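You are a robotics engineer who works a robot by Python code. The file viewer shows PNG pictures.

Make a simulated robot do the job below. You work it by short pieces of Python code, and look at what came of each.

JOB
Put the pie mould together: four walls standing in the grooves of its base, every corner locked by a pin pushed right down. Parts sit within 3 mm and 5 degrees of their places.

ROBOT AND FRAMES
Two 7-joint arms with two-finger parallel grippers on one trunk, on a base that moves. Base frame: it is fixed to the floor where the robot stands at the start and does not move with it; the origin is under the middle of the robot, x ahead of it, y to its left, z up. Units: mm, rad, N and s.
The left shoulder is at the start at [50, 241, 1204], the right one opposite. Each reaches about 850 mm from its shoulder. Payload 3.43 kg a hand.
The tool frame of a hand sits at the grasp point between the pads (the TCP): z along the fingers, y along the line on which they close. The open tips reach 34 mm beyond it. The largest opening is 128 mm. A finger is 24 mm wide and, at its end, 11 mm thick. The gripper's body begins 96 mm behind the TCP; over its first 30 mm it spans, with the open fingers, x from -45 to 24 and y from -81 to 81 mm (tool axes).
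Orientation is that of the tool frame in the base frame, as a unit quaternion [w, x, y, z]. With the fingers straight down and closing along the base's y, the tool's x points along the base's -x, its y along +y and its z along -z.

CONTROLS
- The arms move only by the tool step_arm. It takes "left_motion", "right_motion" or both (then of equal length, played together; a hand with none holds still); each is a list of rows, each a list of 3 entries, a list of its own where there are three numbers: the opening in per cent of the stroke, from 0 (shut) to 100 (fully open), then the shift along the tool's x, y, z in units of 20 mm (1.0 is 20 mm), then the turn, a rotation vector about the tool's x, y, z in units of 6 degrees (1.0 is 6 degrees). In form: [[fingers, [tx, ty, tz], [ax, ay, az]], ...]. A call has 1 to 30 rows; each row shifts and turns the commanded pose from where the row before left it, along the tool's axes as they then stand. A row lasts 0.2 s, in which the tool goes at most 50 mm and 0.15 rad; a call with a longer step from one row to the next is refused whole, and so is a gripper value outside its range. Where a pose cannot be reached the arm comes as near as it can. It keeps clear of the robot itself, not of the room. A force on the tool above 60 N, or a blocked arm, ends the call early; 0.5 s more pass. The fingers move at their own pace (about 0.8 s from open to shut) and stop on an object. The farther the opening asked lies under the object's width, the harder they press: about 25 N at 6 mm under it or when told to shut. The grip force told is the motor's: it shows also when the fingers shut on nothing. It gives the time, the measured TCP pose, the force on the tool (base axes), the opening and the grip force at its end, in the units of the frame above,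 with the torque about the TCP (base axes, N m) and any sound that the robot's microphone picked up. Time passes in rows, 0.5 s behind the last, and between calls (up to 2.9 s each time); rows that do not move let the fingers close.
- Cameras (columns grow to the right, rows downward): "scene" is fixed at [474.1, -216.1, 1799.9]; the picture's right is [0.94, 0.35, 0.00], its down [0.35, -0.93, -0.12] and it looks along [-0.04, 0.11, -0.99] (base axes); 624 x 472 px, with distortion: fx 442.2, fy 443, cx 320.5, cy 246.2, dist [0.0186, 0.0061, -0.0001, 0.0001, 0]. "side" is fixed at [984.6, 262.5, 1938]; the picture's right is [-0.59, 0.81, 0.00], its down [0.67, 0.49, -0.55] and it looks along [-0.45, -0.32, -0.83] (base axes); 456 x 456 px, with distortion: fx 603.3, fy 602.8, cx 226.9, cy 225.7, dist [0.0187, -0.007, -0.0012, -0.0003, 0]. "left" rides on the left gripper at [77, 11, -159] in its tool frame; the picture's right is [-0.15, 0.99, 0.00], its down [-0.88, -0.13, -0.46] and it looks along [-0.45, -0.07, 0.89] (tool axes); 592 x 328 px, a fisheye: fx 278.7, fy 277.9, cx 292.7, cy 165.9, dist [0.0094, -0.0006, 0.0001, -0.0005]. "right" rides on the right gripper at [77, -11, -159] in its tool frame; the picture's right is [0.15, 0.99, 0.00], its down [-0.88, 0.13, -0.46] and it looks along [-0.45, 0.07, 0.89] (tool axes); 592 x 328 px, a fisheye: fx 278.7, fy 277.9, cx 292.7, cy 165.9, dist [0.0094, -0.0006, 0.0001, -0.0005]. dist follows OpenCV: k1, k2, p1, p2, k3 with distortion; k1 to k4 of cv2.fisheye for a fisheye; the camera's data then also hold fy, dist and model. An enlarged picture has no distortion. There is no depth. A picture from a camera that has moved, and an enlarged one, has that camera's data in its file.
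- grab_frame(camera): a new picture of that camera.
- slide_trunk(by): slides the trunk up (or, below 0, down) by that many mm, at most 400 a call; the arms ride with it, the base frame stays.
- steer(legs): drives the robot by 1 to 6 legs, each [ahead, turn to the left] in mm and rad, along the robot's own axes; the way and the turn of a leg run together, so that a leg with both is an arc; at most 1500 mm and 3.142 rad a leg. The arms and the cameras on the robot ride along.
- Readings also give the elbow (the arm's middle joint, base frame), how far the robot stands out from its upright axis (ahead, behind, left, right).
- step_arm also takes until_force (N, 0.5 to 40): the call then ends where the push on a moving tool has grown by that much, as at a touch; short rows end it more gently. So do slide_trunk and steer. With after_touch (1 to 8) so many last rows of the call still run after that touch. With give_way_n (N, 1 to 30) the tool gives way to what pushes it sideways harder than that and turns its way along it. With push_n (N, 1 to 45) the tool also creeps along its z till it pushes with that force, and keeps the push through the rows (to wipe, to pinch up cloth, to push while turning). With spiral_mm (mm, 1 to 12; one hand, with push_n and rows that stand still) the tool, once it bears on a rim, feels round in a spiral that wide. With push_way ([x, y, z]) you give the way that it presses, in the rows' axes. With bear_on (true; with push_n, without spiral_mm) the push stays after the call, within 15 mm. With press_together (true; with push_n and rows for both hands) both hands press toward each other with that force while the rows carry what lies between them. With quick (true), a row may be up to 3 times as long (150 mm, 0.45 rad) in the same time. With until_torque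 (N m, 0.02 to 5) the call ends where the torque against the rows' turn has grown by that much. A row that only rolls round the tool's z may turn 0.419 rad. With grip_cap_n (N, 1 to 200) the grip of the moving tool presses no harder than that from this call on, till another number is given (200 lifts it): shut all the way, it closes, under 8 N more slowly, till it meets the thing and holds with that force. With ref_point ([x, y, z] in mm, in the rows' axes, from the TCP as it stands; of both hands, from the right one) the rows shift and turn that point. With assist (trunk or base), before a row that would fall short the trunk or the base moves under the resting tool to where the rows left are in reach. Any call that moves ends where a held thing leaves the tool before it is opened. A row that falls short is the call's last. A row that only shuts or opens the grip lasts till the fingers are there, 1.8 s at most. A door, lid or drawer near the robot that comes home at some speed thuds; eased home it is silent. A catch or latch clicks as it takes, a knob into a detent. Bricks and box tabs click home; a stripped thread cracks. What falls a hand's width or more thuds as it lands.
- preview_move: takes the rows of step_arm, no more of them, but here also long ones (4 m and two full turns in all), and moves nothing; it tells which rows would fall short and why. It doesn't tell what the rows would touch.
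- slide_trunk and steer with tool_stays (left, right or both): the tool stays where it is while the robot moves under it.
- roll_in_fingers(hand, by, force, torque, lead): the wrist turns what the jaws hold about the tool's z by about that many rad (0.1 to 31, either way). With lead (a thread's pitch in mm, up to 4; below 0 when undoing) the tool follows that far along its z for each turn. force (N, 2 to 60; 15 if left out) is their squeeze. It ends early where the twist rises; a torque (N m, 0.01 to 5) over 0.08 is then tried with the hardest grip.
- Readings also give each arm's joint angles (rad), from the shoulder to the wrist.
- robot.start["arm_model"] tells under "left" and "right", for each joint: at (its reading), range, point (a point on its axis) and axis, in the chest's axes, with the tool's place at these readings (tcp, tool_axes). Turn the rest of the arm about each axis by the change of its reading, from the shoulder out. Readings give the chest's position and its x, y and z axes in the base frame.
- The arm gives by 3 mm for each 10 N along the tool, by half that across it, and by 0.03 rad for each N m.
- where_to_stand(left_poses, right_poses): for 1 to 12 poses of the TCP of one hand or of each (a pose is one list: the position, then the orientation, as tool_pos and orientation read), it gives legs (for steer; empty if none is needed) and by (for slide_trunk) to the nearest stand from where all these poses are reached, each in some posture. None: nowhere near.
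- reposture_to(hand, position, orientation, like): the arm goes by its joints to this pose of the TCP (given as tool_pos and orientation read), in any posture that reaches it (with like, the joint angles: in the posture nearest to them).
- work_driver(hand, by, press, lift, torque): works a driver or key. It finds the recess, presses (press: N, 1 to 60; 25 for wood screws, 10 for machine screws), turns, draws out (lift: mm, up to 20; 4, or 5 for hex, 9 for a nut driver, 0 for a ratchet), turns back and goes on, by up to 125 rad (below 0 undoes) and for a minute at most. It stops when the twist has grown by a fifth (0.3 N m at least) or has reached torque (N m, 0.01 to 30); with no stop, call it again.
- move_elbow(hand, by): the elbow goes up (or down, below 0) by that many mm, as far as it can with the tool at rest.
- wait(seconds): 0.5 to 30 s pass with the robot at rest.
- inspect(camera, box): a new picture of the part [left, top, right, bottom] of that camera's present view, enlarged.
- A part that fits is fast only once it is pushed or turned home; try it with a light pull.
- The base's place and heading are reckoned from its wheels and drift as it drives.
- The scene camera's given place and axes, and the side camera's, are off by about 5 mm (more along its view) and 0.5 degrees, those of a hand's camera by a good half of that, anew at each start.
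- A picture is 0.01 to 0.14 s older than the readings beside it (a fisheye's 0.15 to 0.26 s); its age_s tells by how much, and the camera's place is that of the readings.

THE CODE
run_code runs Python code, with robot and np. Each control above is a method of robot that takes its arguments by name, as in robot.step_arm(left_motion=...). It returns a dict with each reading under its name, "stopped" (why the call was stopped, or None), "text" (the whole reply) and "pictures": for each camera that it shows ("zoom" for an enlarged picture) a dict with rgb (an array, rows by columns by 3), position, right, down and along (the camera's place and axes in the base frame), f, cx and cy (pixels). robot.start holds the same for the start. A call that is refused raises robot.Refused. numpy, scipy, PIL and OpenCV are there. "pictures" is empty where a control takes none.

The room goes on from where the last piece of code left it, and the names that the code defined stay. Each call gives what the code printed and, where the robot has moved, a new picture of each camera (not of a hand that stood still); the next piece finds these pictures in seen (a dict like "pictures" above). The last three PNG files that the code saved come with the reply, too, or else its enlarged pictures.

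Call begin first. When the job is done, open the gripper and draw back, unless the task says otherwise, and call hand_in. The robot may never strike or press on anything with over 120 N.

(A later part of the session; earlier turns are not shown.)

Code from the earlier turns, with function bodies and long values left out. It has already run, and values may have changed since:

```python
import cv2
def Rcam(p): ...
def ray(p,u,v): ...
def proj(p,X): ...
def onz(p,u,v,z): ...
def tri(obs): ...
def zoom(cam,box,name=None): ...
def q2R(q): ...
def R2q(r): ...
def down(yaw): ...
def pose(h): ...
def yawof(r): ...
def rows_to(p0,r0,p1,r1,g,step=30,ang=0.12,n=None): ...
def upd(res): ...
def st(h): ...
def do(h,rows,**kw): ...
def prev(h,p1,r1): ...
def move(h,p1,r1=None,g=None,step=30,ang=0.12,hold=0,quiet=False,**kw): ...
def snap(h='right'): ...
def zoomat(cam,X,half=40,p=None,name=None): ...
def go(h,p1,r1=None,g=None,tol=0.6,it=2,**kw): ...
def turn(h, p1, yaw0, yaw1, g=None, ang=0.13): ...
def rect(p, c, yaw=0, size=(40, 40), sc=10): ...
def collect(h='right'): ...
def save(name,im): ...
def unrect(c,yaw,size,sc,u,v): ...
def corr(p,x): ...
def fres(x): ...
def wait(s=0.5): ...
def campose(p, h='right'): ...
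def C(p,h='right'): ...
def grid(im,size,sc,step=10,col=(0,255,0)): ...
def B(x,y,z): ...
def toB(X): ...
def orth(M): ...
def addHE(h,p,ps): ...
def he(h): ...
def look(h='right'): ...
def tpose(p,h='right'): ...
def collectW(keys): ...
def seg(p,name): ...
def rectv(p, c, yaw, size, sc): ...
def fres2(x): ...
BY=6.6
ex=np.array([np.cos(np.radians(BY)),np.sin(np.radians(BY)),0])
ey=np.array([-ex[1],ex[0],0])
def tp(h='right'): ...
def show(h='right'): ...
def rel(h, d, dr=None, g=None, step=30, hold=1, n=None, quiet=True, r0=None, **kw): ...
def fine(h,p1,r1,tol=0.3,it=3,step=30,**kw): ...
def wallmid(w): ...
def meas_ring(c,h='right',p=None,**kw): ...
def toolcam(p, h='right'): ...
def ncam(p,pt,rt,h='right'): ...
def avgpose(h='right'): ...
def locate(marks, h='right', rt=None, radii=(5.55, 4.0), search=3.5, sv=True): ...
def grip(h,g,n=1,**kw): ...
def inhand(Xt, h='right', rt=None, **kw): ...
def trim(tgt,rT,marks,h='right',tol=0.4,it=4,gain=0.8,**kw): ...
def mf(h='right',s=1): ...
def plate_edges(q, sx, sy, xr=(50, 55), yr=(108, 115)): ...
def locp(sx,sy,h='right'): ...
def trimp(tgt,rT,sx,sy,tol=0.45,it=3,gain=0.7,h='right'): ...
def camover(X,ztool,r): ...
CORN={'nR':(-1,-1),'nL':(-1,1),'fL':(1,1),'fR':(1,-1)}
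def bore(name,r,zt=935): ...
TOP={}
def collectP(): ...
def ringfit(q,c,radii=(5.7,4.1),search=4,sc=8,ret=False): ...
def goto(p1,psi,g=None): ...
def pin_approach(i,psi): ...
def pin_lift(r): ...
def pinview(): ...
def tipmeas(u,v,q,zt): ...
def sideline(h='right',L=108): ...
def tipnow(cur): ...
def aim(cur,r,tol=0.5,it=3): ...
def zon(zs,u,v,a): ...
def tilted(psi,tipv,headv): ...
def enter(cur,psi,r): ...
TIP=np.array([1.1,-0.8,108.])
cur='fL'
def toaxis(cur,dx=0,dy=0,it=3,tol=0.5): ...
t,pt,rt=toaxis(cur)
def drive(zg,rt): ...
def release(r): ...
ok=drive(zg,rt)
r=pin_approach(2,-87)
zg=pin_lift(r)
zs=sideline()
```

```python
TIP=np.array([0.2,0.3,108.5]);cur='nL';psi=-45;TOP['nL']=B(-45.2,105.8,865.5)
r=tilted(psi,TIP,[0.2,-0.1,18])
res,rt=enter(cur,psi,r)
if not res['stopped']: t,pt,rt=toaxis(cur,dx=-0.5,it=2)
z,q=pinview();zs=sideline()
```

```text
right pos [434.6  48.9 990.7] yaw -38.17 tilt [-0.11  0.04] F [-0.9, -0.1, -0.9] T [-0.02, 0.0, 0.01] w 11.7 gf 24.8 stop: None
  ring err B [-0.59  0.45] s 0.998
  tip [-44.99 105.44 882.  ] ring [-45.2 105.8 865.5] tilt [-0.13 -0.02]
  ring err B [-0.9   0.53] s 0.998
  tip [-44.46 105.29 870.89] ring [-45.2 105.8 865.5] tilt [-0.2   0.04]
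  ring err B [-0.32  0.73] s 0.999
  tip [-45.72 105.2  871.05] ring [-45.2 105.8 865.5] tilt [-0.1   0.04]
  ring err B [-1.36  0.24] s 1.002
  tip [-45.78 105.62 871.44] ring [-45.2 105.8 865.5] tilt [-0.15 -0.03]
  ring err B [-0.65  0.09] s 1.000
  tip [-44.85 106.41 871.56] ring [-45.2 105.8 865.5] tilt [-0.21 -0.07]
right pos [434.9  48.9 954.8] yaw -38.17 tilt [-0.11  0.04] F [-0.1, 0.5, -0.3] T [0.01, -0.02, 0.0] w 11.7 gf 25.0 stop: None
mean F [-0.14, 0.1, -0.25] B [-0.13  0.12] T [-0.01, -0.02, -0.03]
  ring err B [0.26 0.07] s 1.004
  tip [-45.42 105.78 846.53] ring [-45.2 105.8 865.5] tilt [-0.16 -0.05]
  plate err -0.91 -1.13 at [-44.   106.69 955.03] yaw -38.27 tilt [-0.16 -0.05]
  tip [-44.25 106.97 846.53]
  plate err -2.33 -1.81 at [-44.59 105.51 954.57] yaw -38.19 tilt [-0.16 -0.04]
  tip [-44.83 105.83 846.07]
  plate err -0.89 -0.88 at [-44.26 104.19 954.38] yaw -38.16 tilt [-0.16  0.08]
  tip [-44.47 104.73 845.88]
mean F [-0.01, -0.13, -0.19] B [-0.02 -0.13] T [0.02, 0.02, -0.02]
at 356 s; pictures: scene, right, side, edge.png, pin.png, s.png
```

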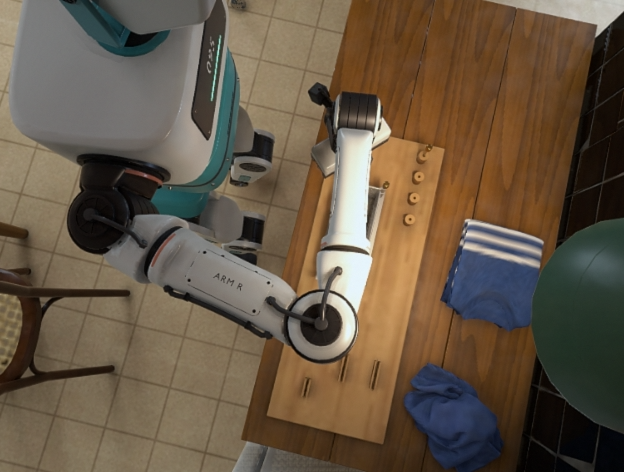

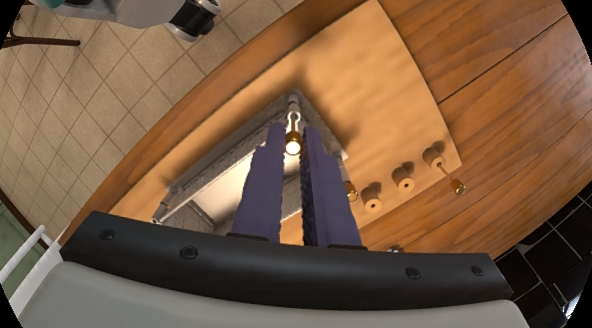

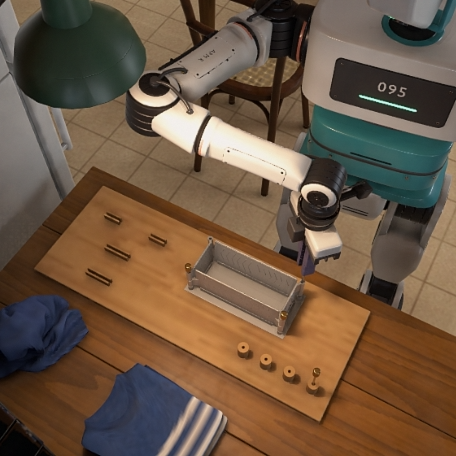

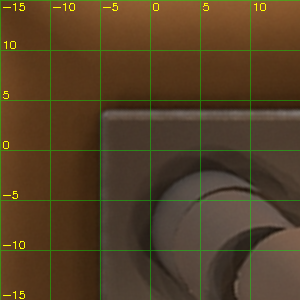

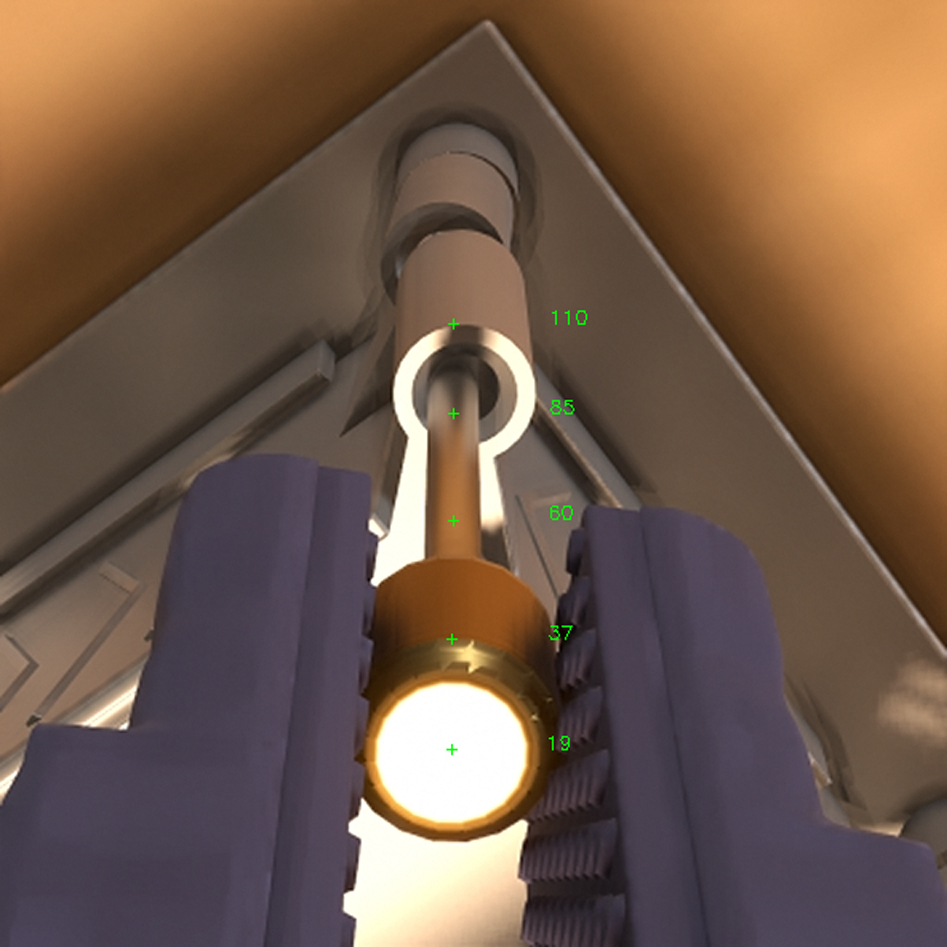

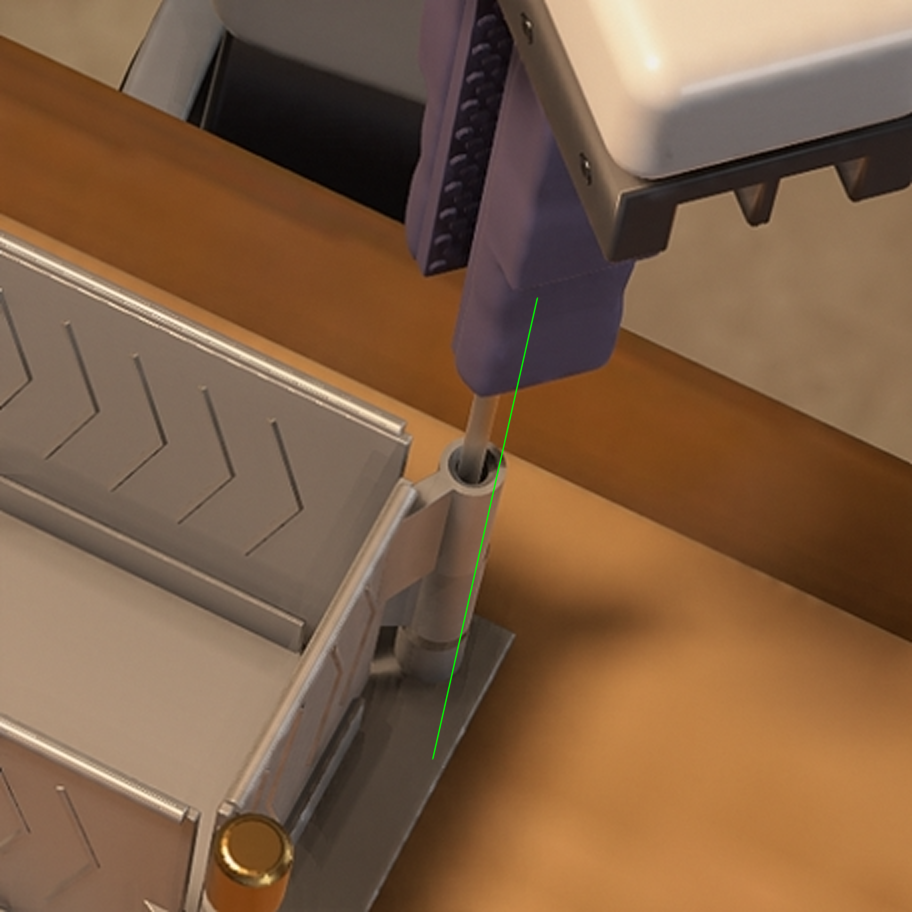

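```python
rel('right',-1.0*ex+0.3*ey,r0=rt,hold=2);pt,rt=locp(-1,1);print(toB(pt+rt.apply(TIP)))
ok=drive(zg,rt)
if ok: release(r)
z,q=pinview();zs=zoomat('side',TOP[cur]-[5,4,25],38);save('s.png',cv2.resize(zs['rgb'],None,fx=2,fy=2,interpolation=cv2.INTER_CUBIC))
```

```text
plate err -0.99 -1.38 at [-45.36 104.06 953.84] yaw -38.19 tilt [-0.1   0.01]
[-45.47 104.45 845.34]
right pos [432.8  45.8 923.1] yaw -38.17 tilt [-0.11  0.04] F [0.5, 0.4, -1.3] T [-0.05, 0.05, 0.01] w 11.7 gf 25.3 stop: None
right pos [432.4  46.3 905. ] yaw -38.17 tilt [ 0.18 -0.18] F [0.4, 1.5, 0.4] T [0.13, -0.1, 0.02] w 11.7 gf 25.1 stop: stopped in row 22 (right hand): the force on the tool changed by as much as was asked; the commanded pose now lies on the row's line, as far along as the tool got
mean F [0.42, 0.55, 0.26] B [0.48 0.5 ] T [0.03, -0.04, -0.02]
depth over holder level 1.4746851070722187
right pos [433.1  47.2 904.4] yaw -38.17 tilt [ 0.1 -0.4] F [0.3, 0.1, 0.8] T [0.01, -0.04, -0.01] w 11.7 gf 24.6 stop: stopped in row 9 (right hand): the force on the tool changed by as much as was asked; the commanded pose now lies on the row's line, as far along as the tool got
mean F [0.5, 0.21, 0.23] B [0.52 0.15] T [0.01, -0.1, -0.01]
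after push 1.8423117737225994
right pos [431.5  45.9 905. ] yaw -38.17 tilt [ 0.1 -0.4] F [0.0, 0.5, 1.0] T [0.02, 0.0, 0.02] w 15.4 gf 0.0 stop: None
right pos [431.6  46.  905. ] yaw -38.17 tilt [-0.   -0.36] F [0.1, 0.8, -0.3] T [0.0, 0.03, -0.04] w 30.8 gf 0.0 stop: None
right pos [432.8  46.  955.6] yaw -38.17 tilt [ 0.1 -0.4] F [-0.1, 0.2, 0.0] T [-0.03, -0.01, 0.01] w 30.8 gf 0.1 stop: None
at 375 s; pictures: scene, right, side, edge.png, pin.png, s.png
```

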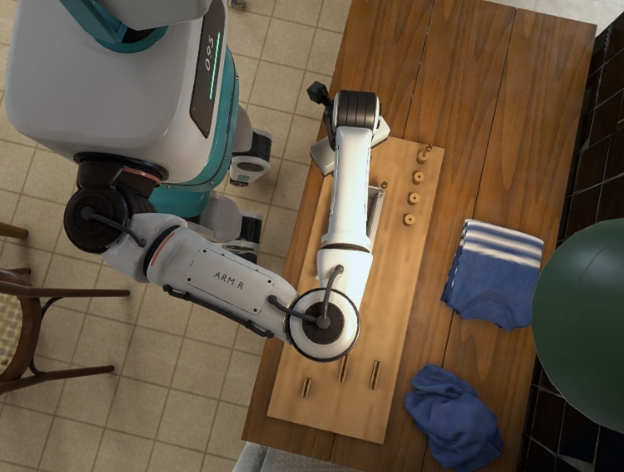

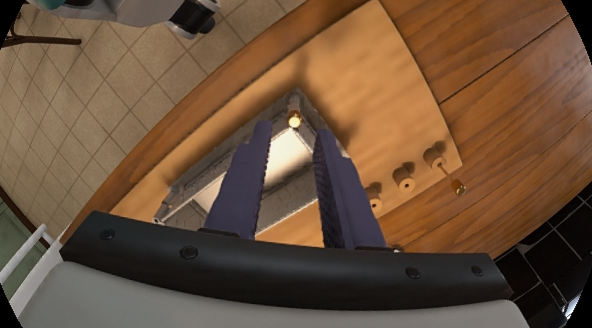

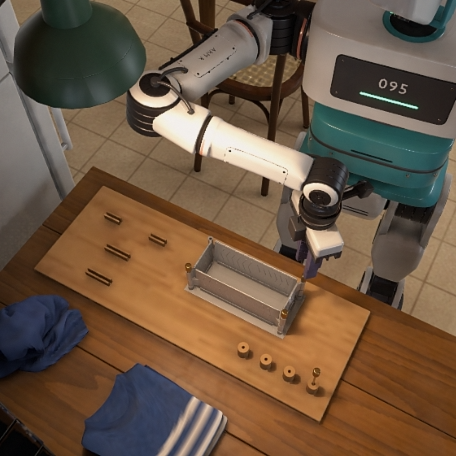

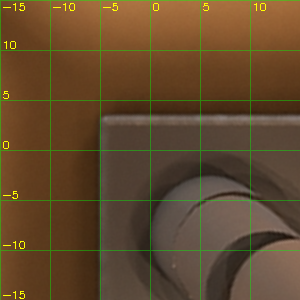

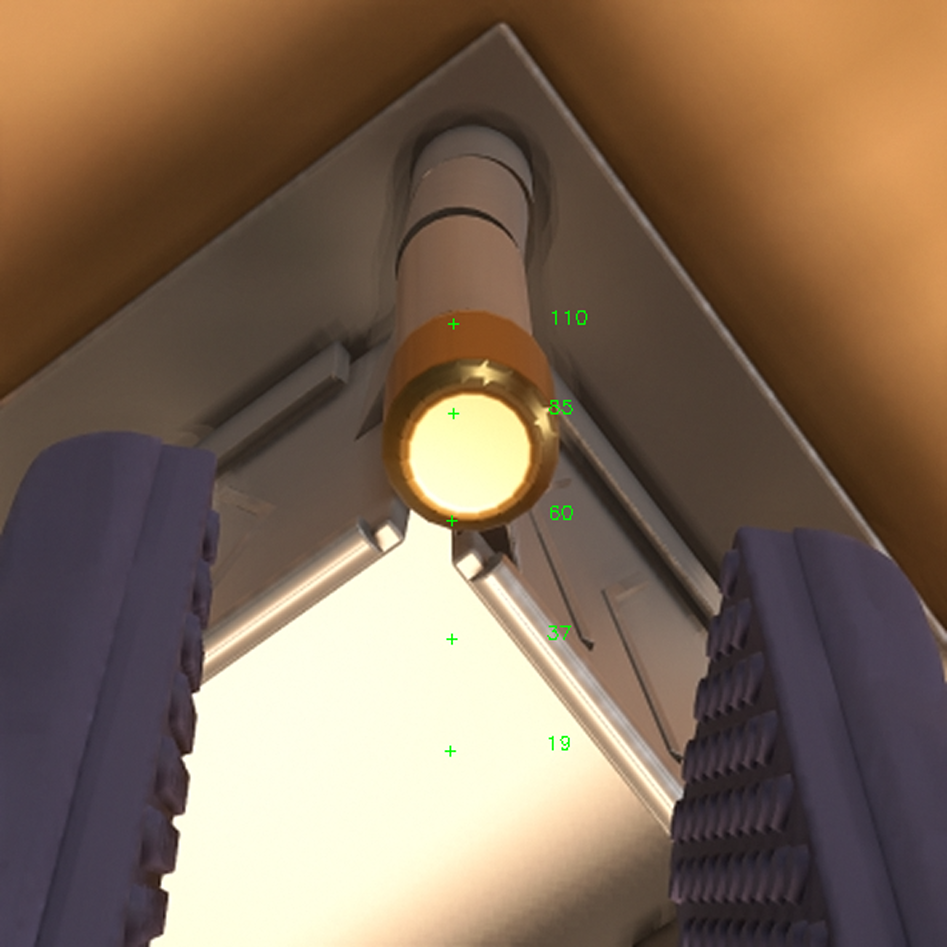

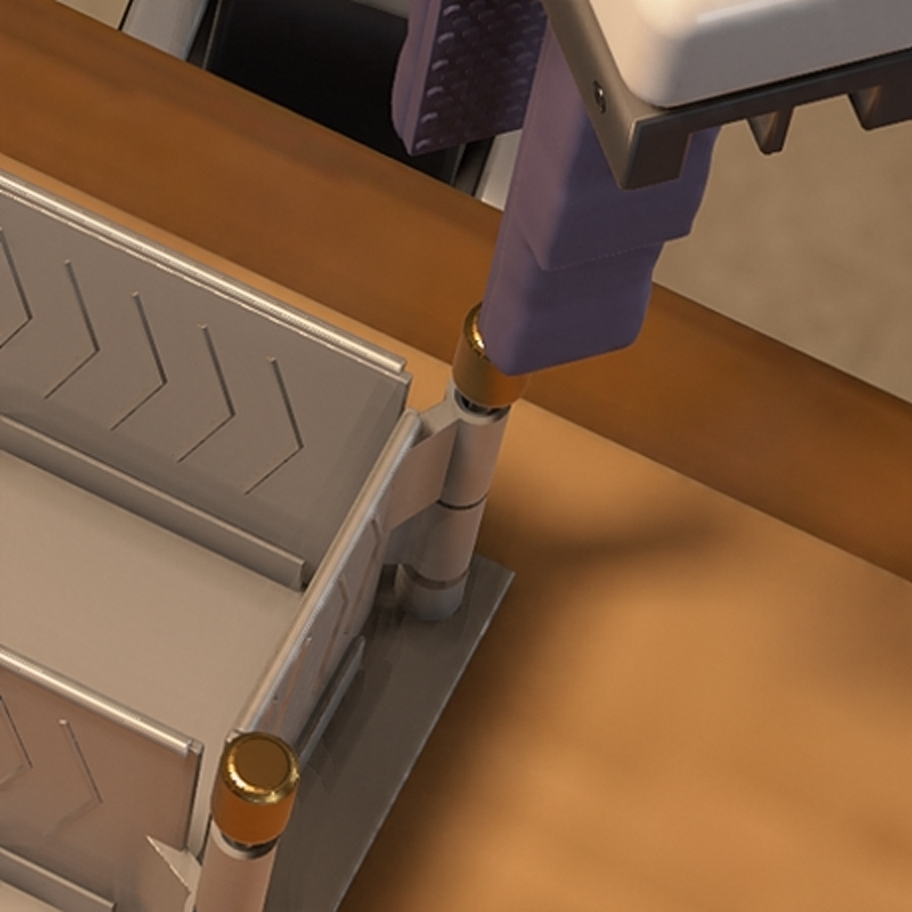

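```python
rel('right',[0,0,35],r0=r)
r=pin_approach(3,-47)
zg=pin_lift(r);print(zg)
z,q=pinview();zs=sideline()
p0,r0=pose('right');a=np.array([*TOP['nR'][:2],1020]);b=a-[0,0,120]
rows=rows_to(p0,r0,a,down(BY+45),0,60,0.2)+rows_to(a,down(BY+45),b,down(BY+45),0,30)
print(robot.preview_move(right_motion=rows)['text'])
```

```text
right pos [585.8 171.6 930.5] yaw -40.60 tilt [-0.03  0.25] F [0.1, 0.4, -0.5] T [-0.01, 0.0, 0.02] w 30.8 gf 0.0 stop: None
  ring err B [-0.15 -1.64] s 1.013
[119.58 211.49 930.75] [119.32 210.82 821.72]
right pos [586.1 172.5 902.1] yaw -40.60 tilt [-0.04 -0.11] F [-0.8, 0.9, -0.1] T [0.02, -0.02, 0.0] w 30.8 gf 0.0 stop: None
  ring err B [-0.22 -1.84] s 1.009
[119.72 211.95 902.19] [119.32 210.82 821.72]
  ring err B [ 0.1  -1.06] s 1.010
[119.82 210.99 902.82] [119.32 210.82 821.72]
right pos [584.9 169.9 901.7] yaw -40.60 tilt [-0.04 -0.11] F [-0.7, -0.2, 0.1] T [0.02, 0.0, 0.0] w 21.5 gf 0.1 stop: None
right pos [584.9 170.  901.7] yaw -40.60 tilt [-0.04 -0.11] F [0.4, -0.4, 0.6] T [0.01, -0.03, 0.04] w 15.6 gf 0.1 stop: None
right pos [584.9 170.  901.7] yaw -40.60 tilt [-0.04 -0.11] F [0.5, -0.3, 2.6] T [0.02, -0.02, -0.02] w 11.4 gf 25.2 stop: None
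right pos [585.5 169.6 937.7] yaw -40.60 tilt [-0.04 -0.11] F [-0.7, 0.2, 0.4] T [0.02, 0.0, -0.01] w 11.4 gf 24.4 stop: None
right pos [ 586.5  170.6 1017.1] yaw -40.60 tilt [-0.04 -0.11] F [0.7, 0.8, 0.5] T [0.01, 0.01, 0.05] w 11.4 gf 25.1 stop: None
901.7237707837207
every row is in reach
at 389 s; pictures: scene, right, side, rings.png, pin.png, s.png
```

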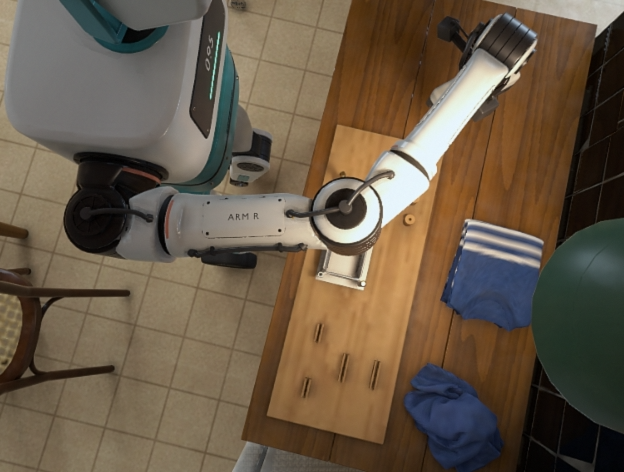

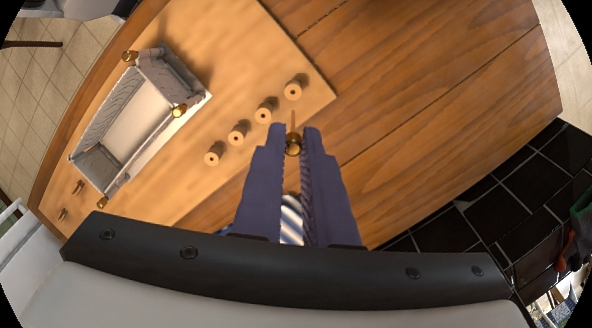

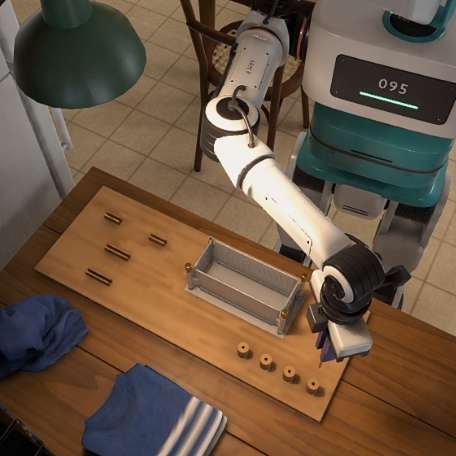

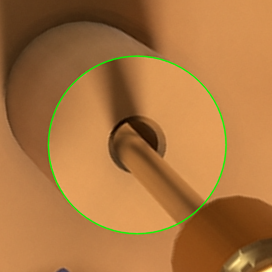

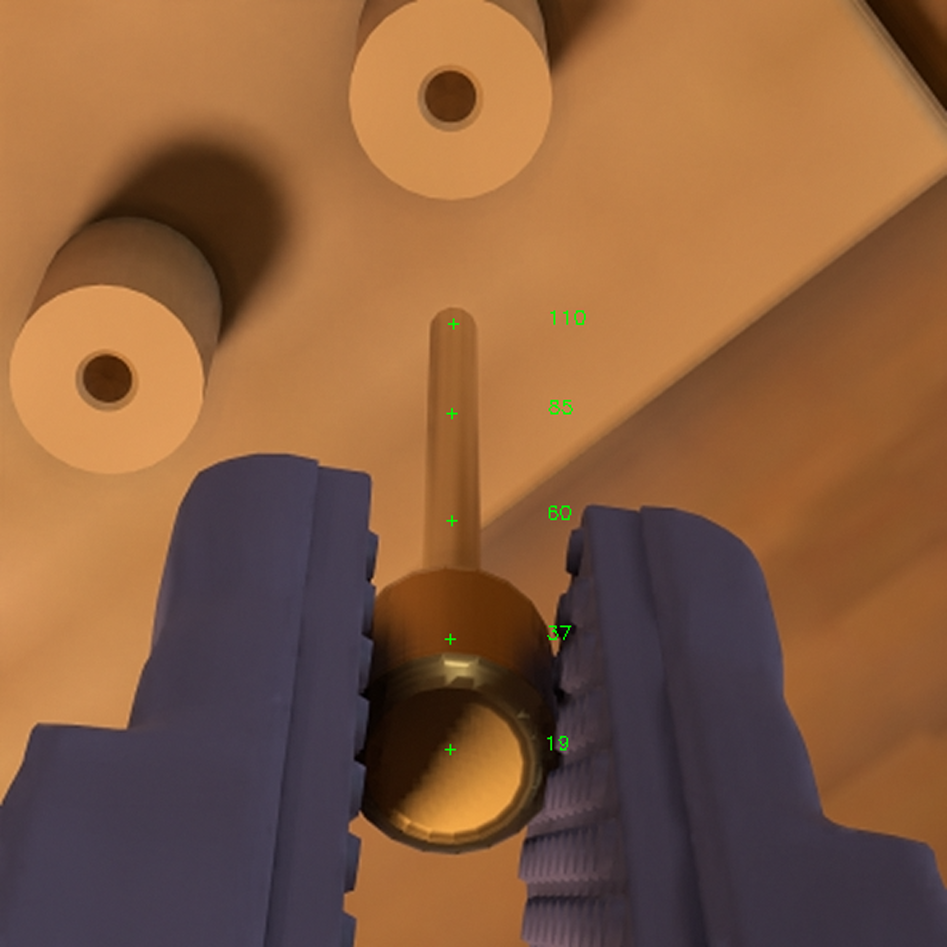

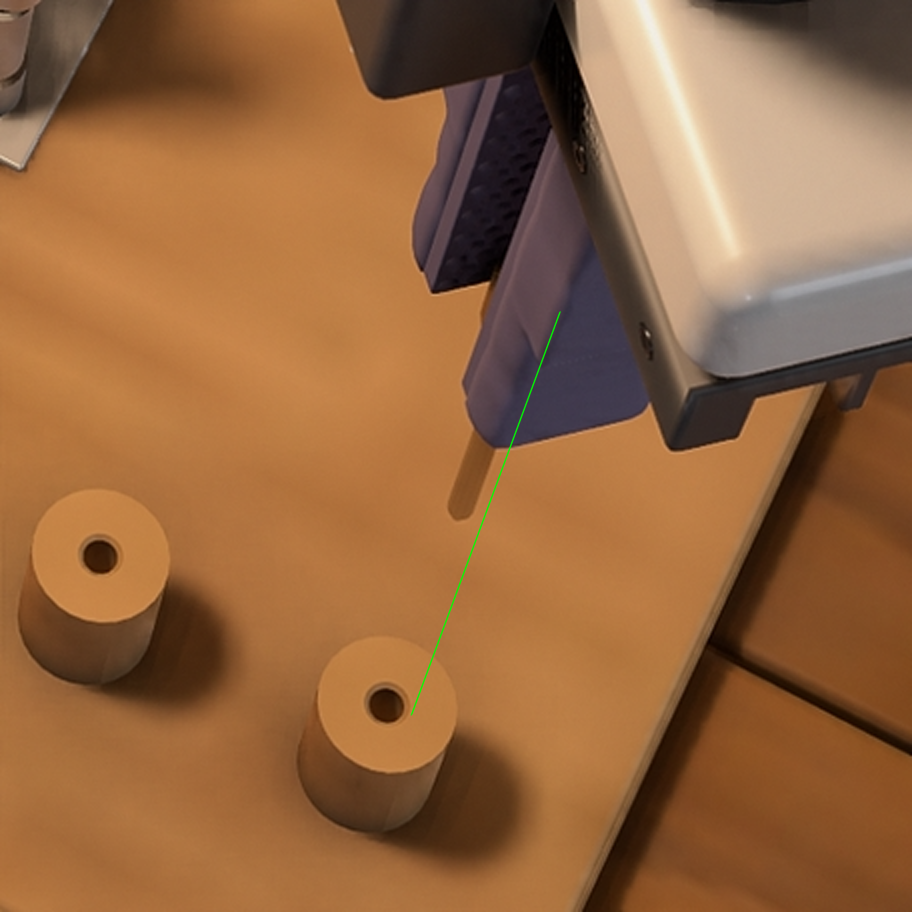

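```python
TIP=np.array([0.8,0.,107.5]);cur='nR';psi=45
r=tilted(psi,TIP,[-0.1,0,16.5])
rel('right',[0,0,15],r0=down(BY-47))
goto([*TOP[cur][:2],1032],psi)
res,rt=enter(cur,psi,r)
if not res['stopped']: t,pt,rt=toaxis(cur,dx=-0.4,it=2,tol=0.6)
z,q=pinview();zs=sideline()
```

```text
right pos [ 458.2 -158.9  991.1] yaw 51.70 tilt [ 0.15 -0.05] F [0.5, 0.4, -0.1] T [-0.03, 0.01, 0.01] w 11.4 gf 25.2 stop: None
  ring err B [-1.49 -3.26] s 0.997
  tip [ -43.87 -101.05  883.27] ring [ -45.38 -105.61  865.5 ] tilt [0.22 0.01]
  ring err B [ 0.31 -2.62] s 1.010
  tip [ -45.31 -105.67  871.4 ] ring [ -45.38 -105.61  865.5 ] tilt [0.32 0.01]
right pos [ 460.6 -163.1  953.8] yaw 51.59 tilt [0.21 0.1 ] F [-0.9, -0.8, -1.1] T [-0.04, 0.03, -0.05] w 11.4 gf 24.9 stop: None
mean F [-0.4, 0.2, -0.27] B [-0.37  0.24] T [0.03, 0.01, 0.05]
  ring err B [ 0.95 -3.5 ] s 1.002
  tip [ -45.55 -104.69  846.86] ring [ -45.38 -105.61  865.5 ] tilt [0.17 0.03]
  plate err 0.61 -2.37 at [ -44.97 -105.28  954.36] yaw 51.75 tilt [0.17 0.03]
  tip [ -45.21 -105.83  846.86]
  plate err 0.17 -2.99 at [ -45.34 -104.31  953.96] yaw 51.60 tilt [0.29 0.04]
  tip [ -45.36 -104.87  846.46]
mean F [-0.21, 0.21, -0.41] B [-0.18  0.23] T [0.0, 0.04, 0.02]
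at 406 s; pictures: scene, right, side, edge.png, pin.png, s.png
```

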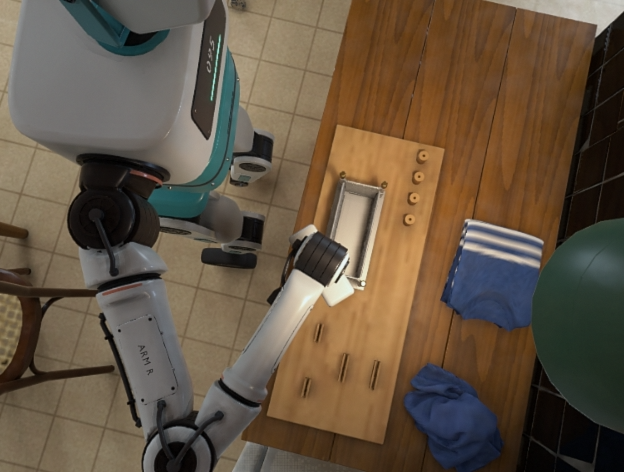

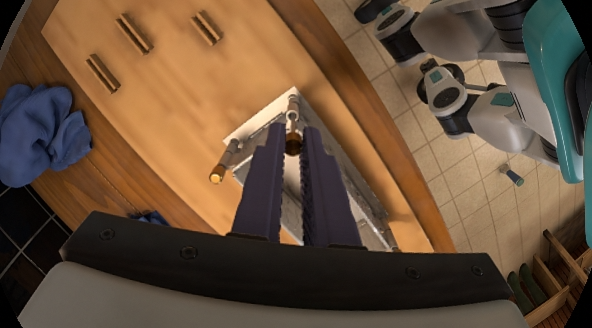

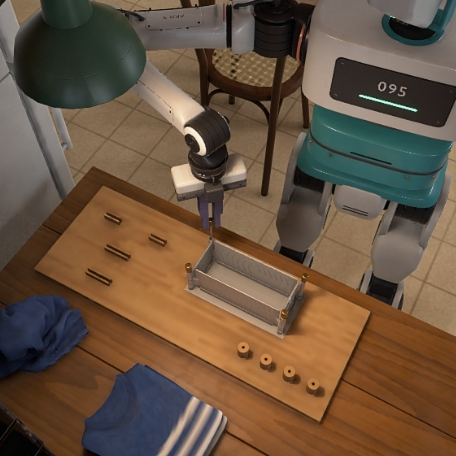

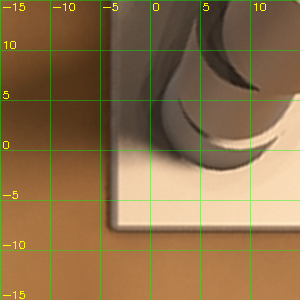

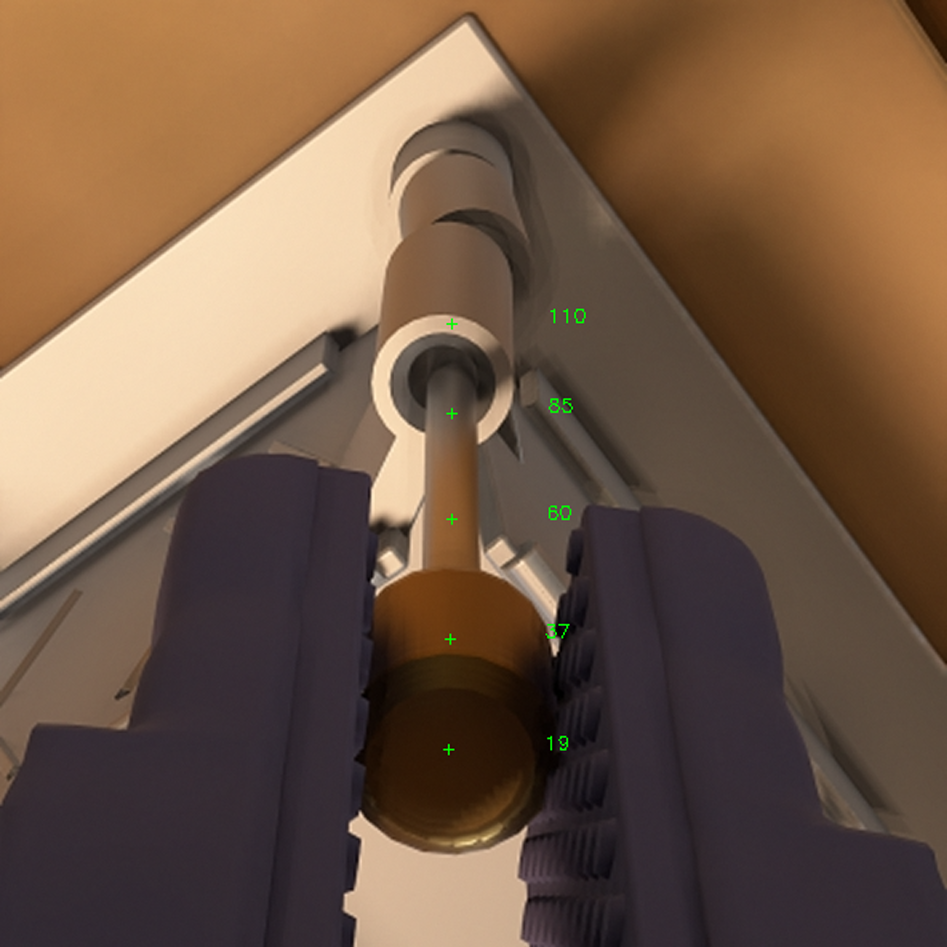

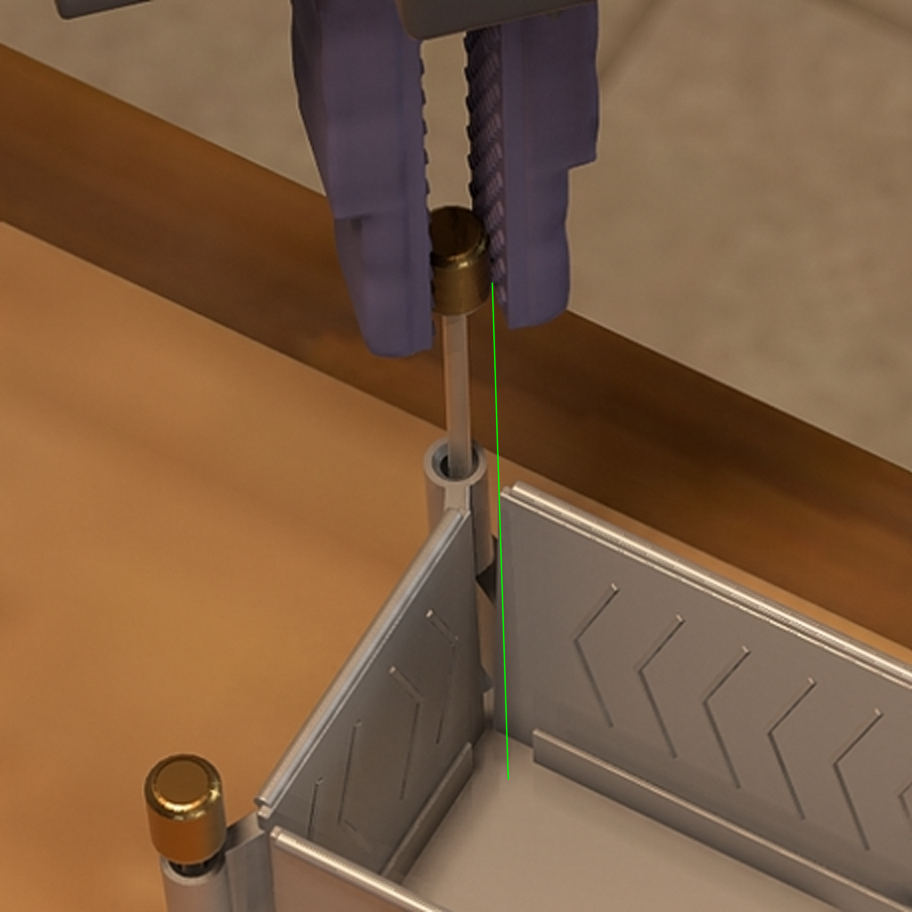

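```python
rel('right',rt.apply([0,0.4,0]),r0=rt,hold=2)
ok=drive(zg,rt)
if ok: release(r)
z,q=pinview();zs=zoomat('side',TOP[cur]-[5,4,25],38);save('s.png',cv2.resize(zs['rgb'],None,fx=2,fy=2,interpolation=cv2.INTER_CUBIC))
```

```text
right pos [ 458.9 -162.   921.5] yaw 51.59 tilt [0.1  0.05] F [-0.4, 0.0, 0.2] T [-0.01, 0.01, -0.02] w 11.4 gf 25.3 stop: None
right pos [ 459.7 -162.7  904.3] yaw 51.59 tilt [ 0.26 -0.  ] F [-0.5, 0.0, -0.1] T [0.01, -0.02, 0.02] w 11.4 gf 24.6 stop: stopped in row 20 (right hand): the force on the tool changed by as much as was asked; the commanded pose now lies on the row's line, as far along as the tool got
mean F [0.39, 0.37, -0.01] B [0.43 0.32] T [0.02, -0.01, -0.01]
depth over holder level 3.140252499080475
right pos [ 460.1 -162.5  904.2] yaw 51.70 tilt [ 0.26 -0.  ] F [0.4, -0.2, 0.4] T [-0.03, 0.0, 0.02] w 11.4 gf 24.8 stop: stopped in row 9 (right hand): the force on the tool changed by as much as was asked; the commanded pose now lies on the row's line, as far along as the tool got
mean F [0.16, 0.07, 0.73] B [0.17 0.05] T [-0.01, -0.02, 0.01]
after push 3.0552038981174974
right pos [ 458.3 -162.4  904.6] yaw 51.70 tilt [0.21 0.1 ] F [1.0, 0.2, -0.1] T [0.0, 0.0, 0.01] w 15.4 gf 0.1 stop: None
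right pos [ 458.3 -162.4  904.6] yaw 51.70 tilt [0.21 0.1 ] F [0.1, 0.2, -0.7] T [0.02, -0.04, 0.05] w 30.8 gf 0.1 stop: None
right pos [ 460.1 -162.2  955.5] yaw 51.70 tilt [0.21 0.1 ] F [0.8, -0.3, -0.8] T [-0.01, 0.01, 0.02] w 30.8 gf 0.1 stop: None
at 425 s; pictures: scene, right, side, pin.png, s.png
```

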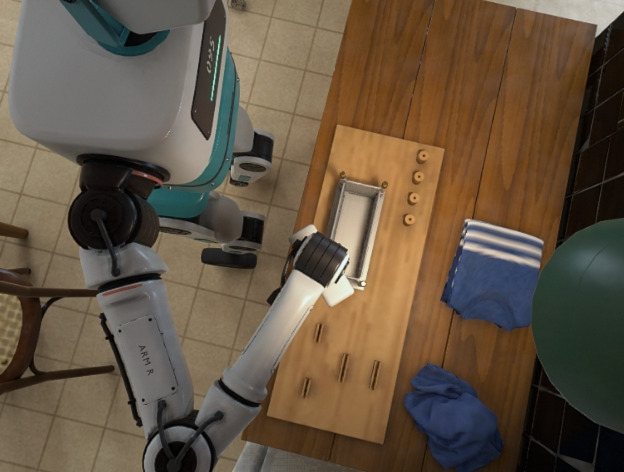

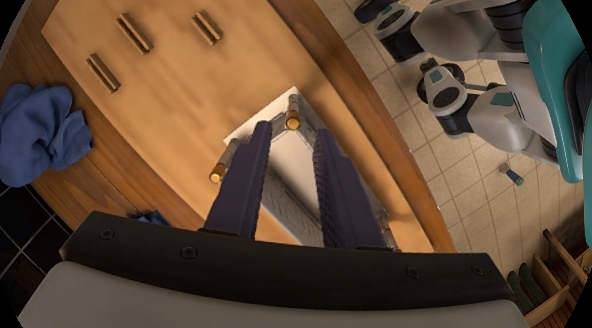

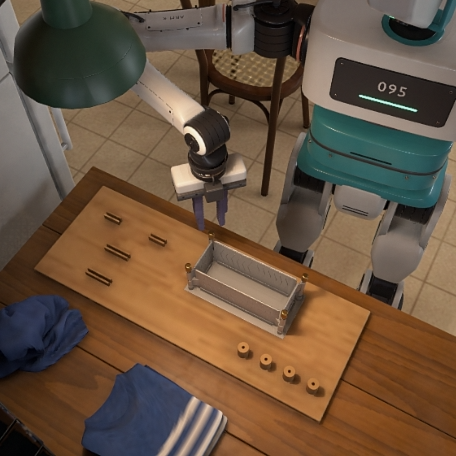

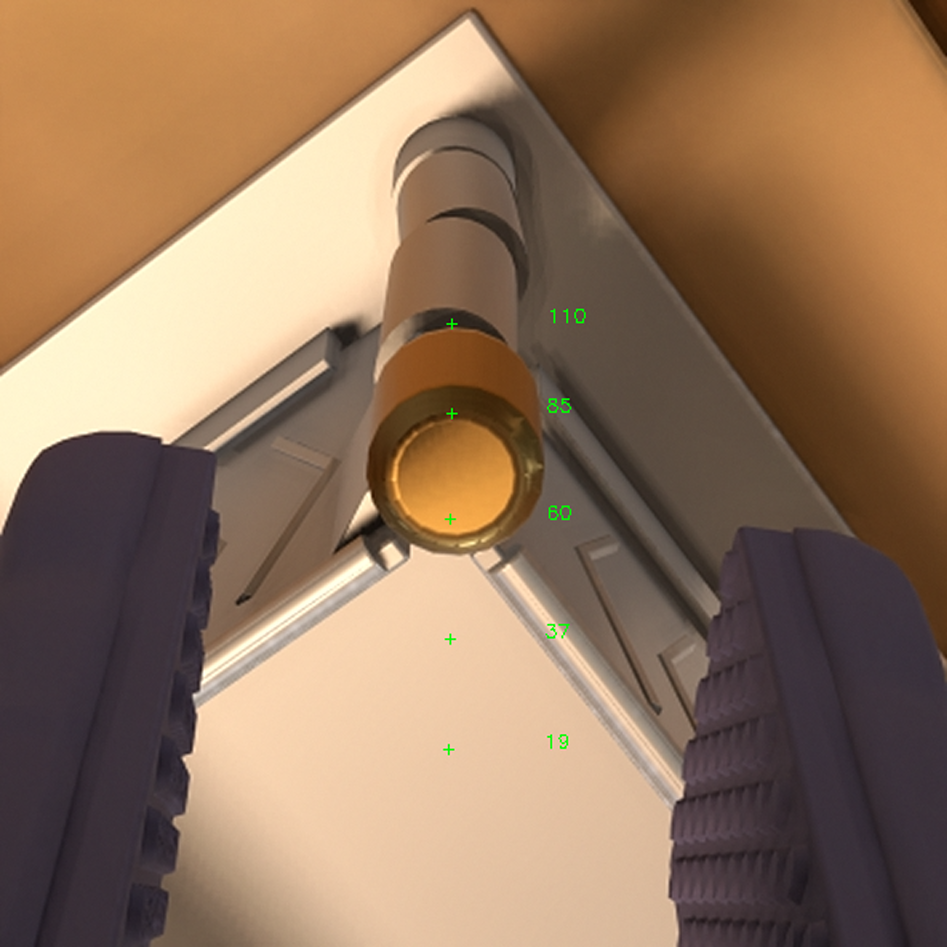

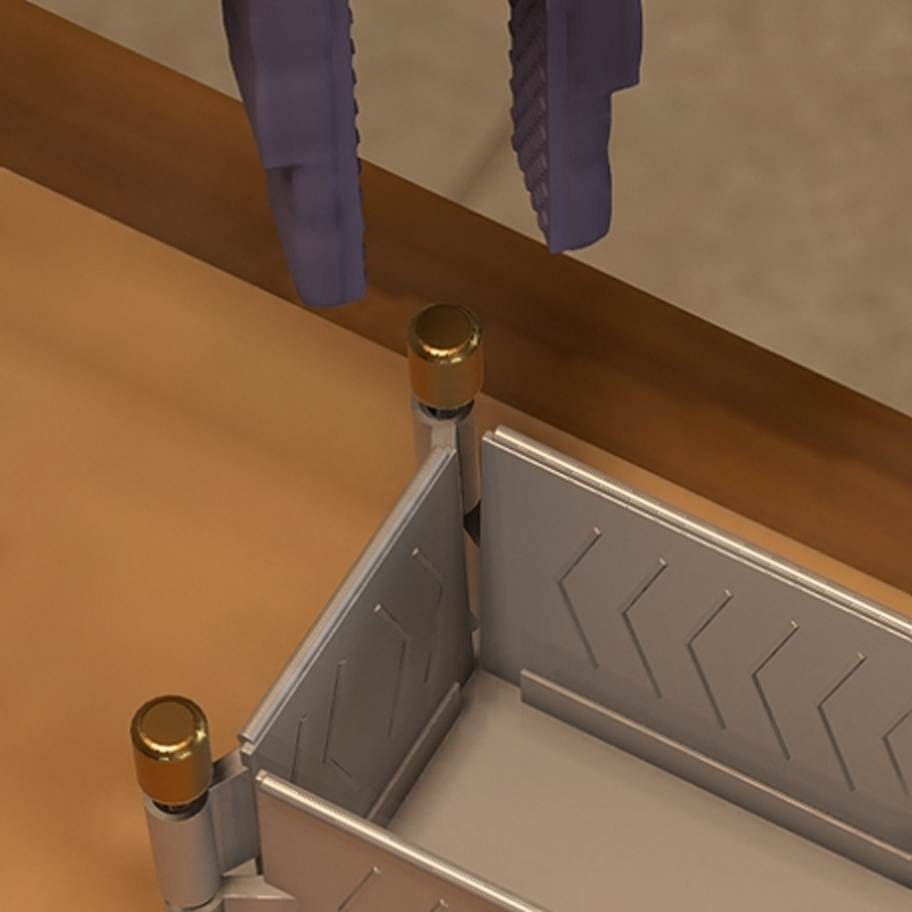

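```python
rel('right',[0,0,45],r0=r)
VF=[]
def collectF():
    wait(0.5);pt,rt=avgpose();p=snap();VF.append({n:ncam(zoomat('right',B(45*sx,105*sy,870),26,p),pt,rt) for n,(sx,sy) in CORN.items()})
goto(B(-10,0,1020),0,g=100);collectF()
goto(B(0,0,1020),-180);collectF()
goto(B(0,30,1020),-90);collectF()
ims=[]
for n,(sx,sy) in CORN.items():
    obs=[];row=[]
    for v in VF:
        X,s,im=ringfit(v[n],B(45*sx,105*sy,887),radii=(4.3,),search=4,ret=True);obs.append((v[n],*proj(v[n],X)[0]));row.append(im)
    X,e=tri(obs);print(n,toB(X),e);ims.append(np.vstack(row))
save('m.png',np.hstack(ims))
```

```text
nR [ -46.67 -107.44  886.46] [1.55, 2.29, 0.8]
nL [-48.11 106.79 886.34] [1.21, 1.74, 1.56]
fL [ 44.05 107.03 883.93] [0.67, 0.74, 0.08]
fR [  45.2  -106.24  891.03] [1.13, 1.31, 1.53]
at 441 s; pictures: scene, right, side, m.png
```

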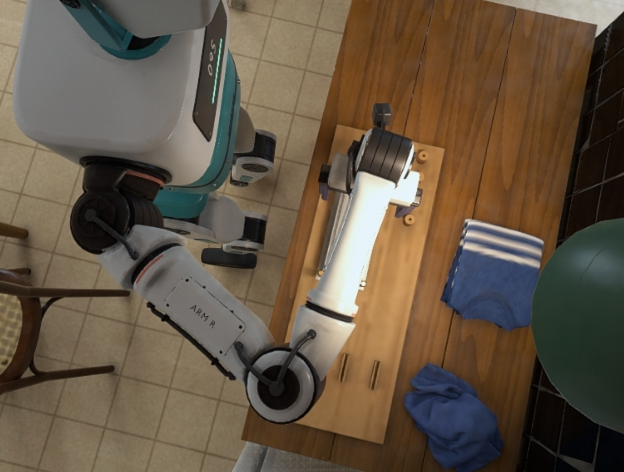

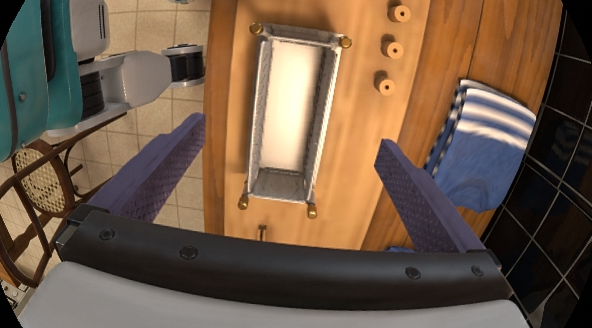

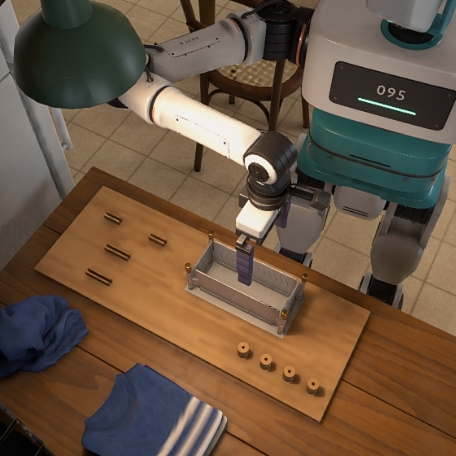

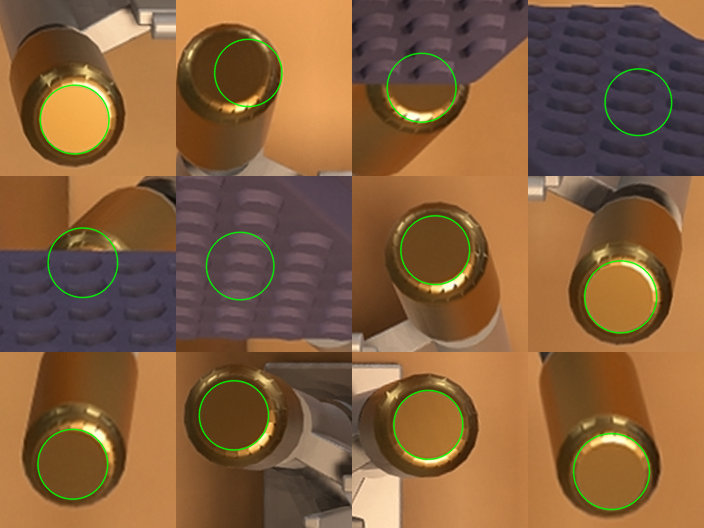

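```python
ims=[];FV={}
for n,psi in [('nL',-90),('fL',-90),('fR',-90),('nR',-90)]:
    sx,sy=CORN[n];c=B(45*sx,105*sy,887);r=down(BY+psi)
    pt,rt=avgpose();rel('right',camover(c,975,r)-pt,r*rt.inv(),r0=rt,step=25,hold=3)
    pt,rt=locp(sx,sy)
    z=zoomat('right',B(42*sx,100*sy,860),26);q=ncam(z,pt,rt);FV[n]=q
    X,s=ringfit(q,c,radii=(4.3,6.0));print(n,'cam',toB(q['position']),'head',toB(X),'%.3f'%s)
    ims.append(grid(rect(q,B(40*sx,100*sy,871),BY,(36,36),13),(36,36),13,5))
save('m.png',(255*(np.vstack([np.hstack([ims[0],ims[1]]),np.hstack([ims[3],ims[2]])])/255.)**0.75).astype(np.uint8))
rel('right',[0,0,80],r0=r)
goto([430,-330,1060],-60);st('right')
zs=zoom('side',[175,220,320,345]);save('s.png',cv2.resize(zs['rgb'],None,fx=2,fy=2,interpolation=cv2.INTER_CUBIC))
zc=zoom('scene',[295,160,410,300]);save('c.png',cv2.resize(zc['rgb'],None,fx=2,fy=2,interpolation=cv2.INTER_CUBIC))
```

```text
plate err -0.71 -1.42 at [-35.09  31.38 975.63] yaw -83.03 tilt [0.28 0.21]
nL cam [ -46.4   105.65 1130.93] head [-47.97 108.31 887.  ] 0.978
  plate err -0.09 -0.63 at [ 55.7   28.78 972.72] yaw -83.60 tilt [0.06 0.08]
fL cam [  45.78  103.44 1127.94] head [ 43.98 105.92 887.  ] 0.980
  plate err -3.83 -1.21 at [  59.02 -178.79  977.33] yaw -83.49 tilt [-0.02 -0.42]
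fR cam [  49.33 -102.83 1131.94] head [  47.87 -107.62  887.  ] 1.064
  plate err 0.20 -0.18 at [ -33.85 -178.3   975.92] yaw -83.64 tilt [-0.22  0.07]
nR cam [ -42.96 -103.7  1131.23] head [ -45.49 -106.21  887.  ] 1.066
right pos [ 428.7 -328.3 1060.7] yaw -53.33 tilt [-0.05  0.15] F [0.5, 0.4, 0.7] T [-0.02, 0.02, 0.0] w 127.3 gf 0.0 stop: None
at 450 s; pictures: scene, right, side, m.png, s.png, c.png
```

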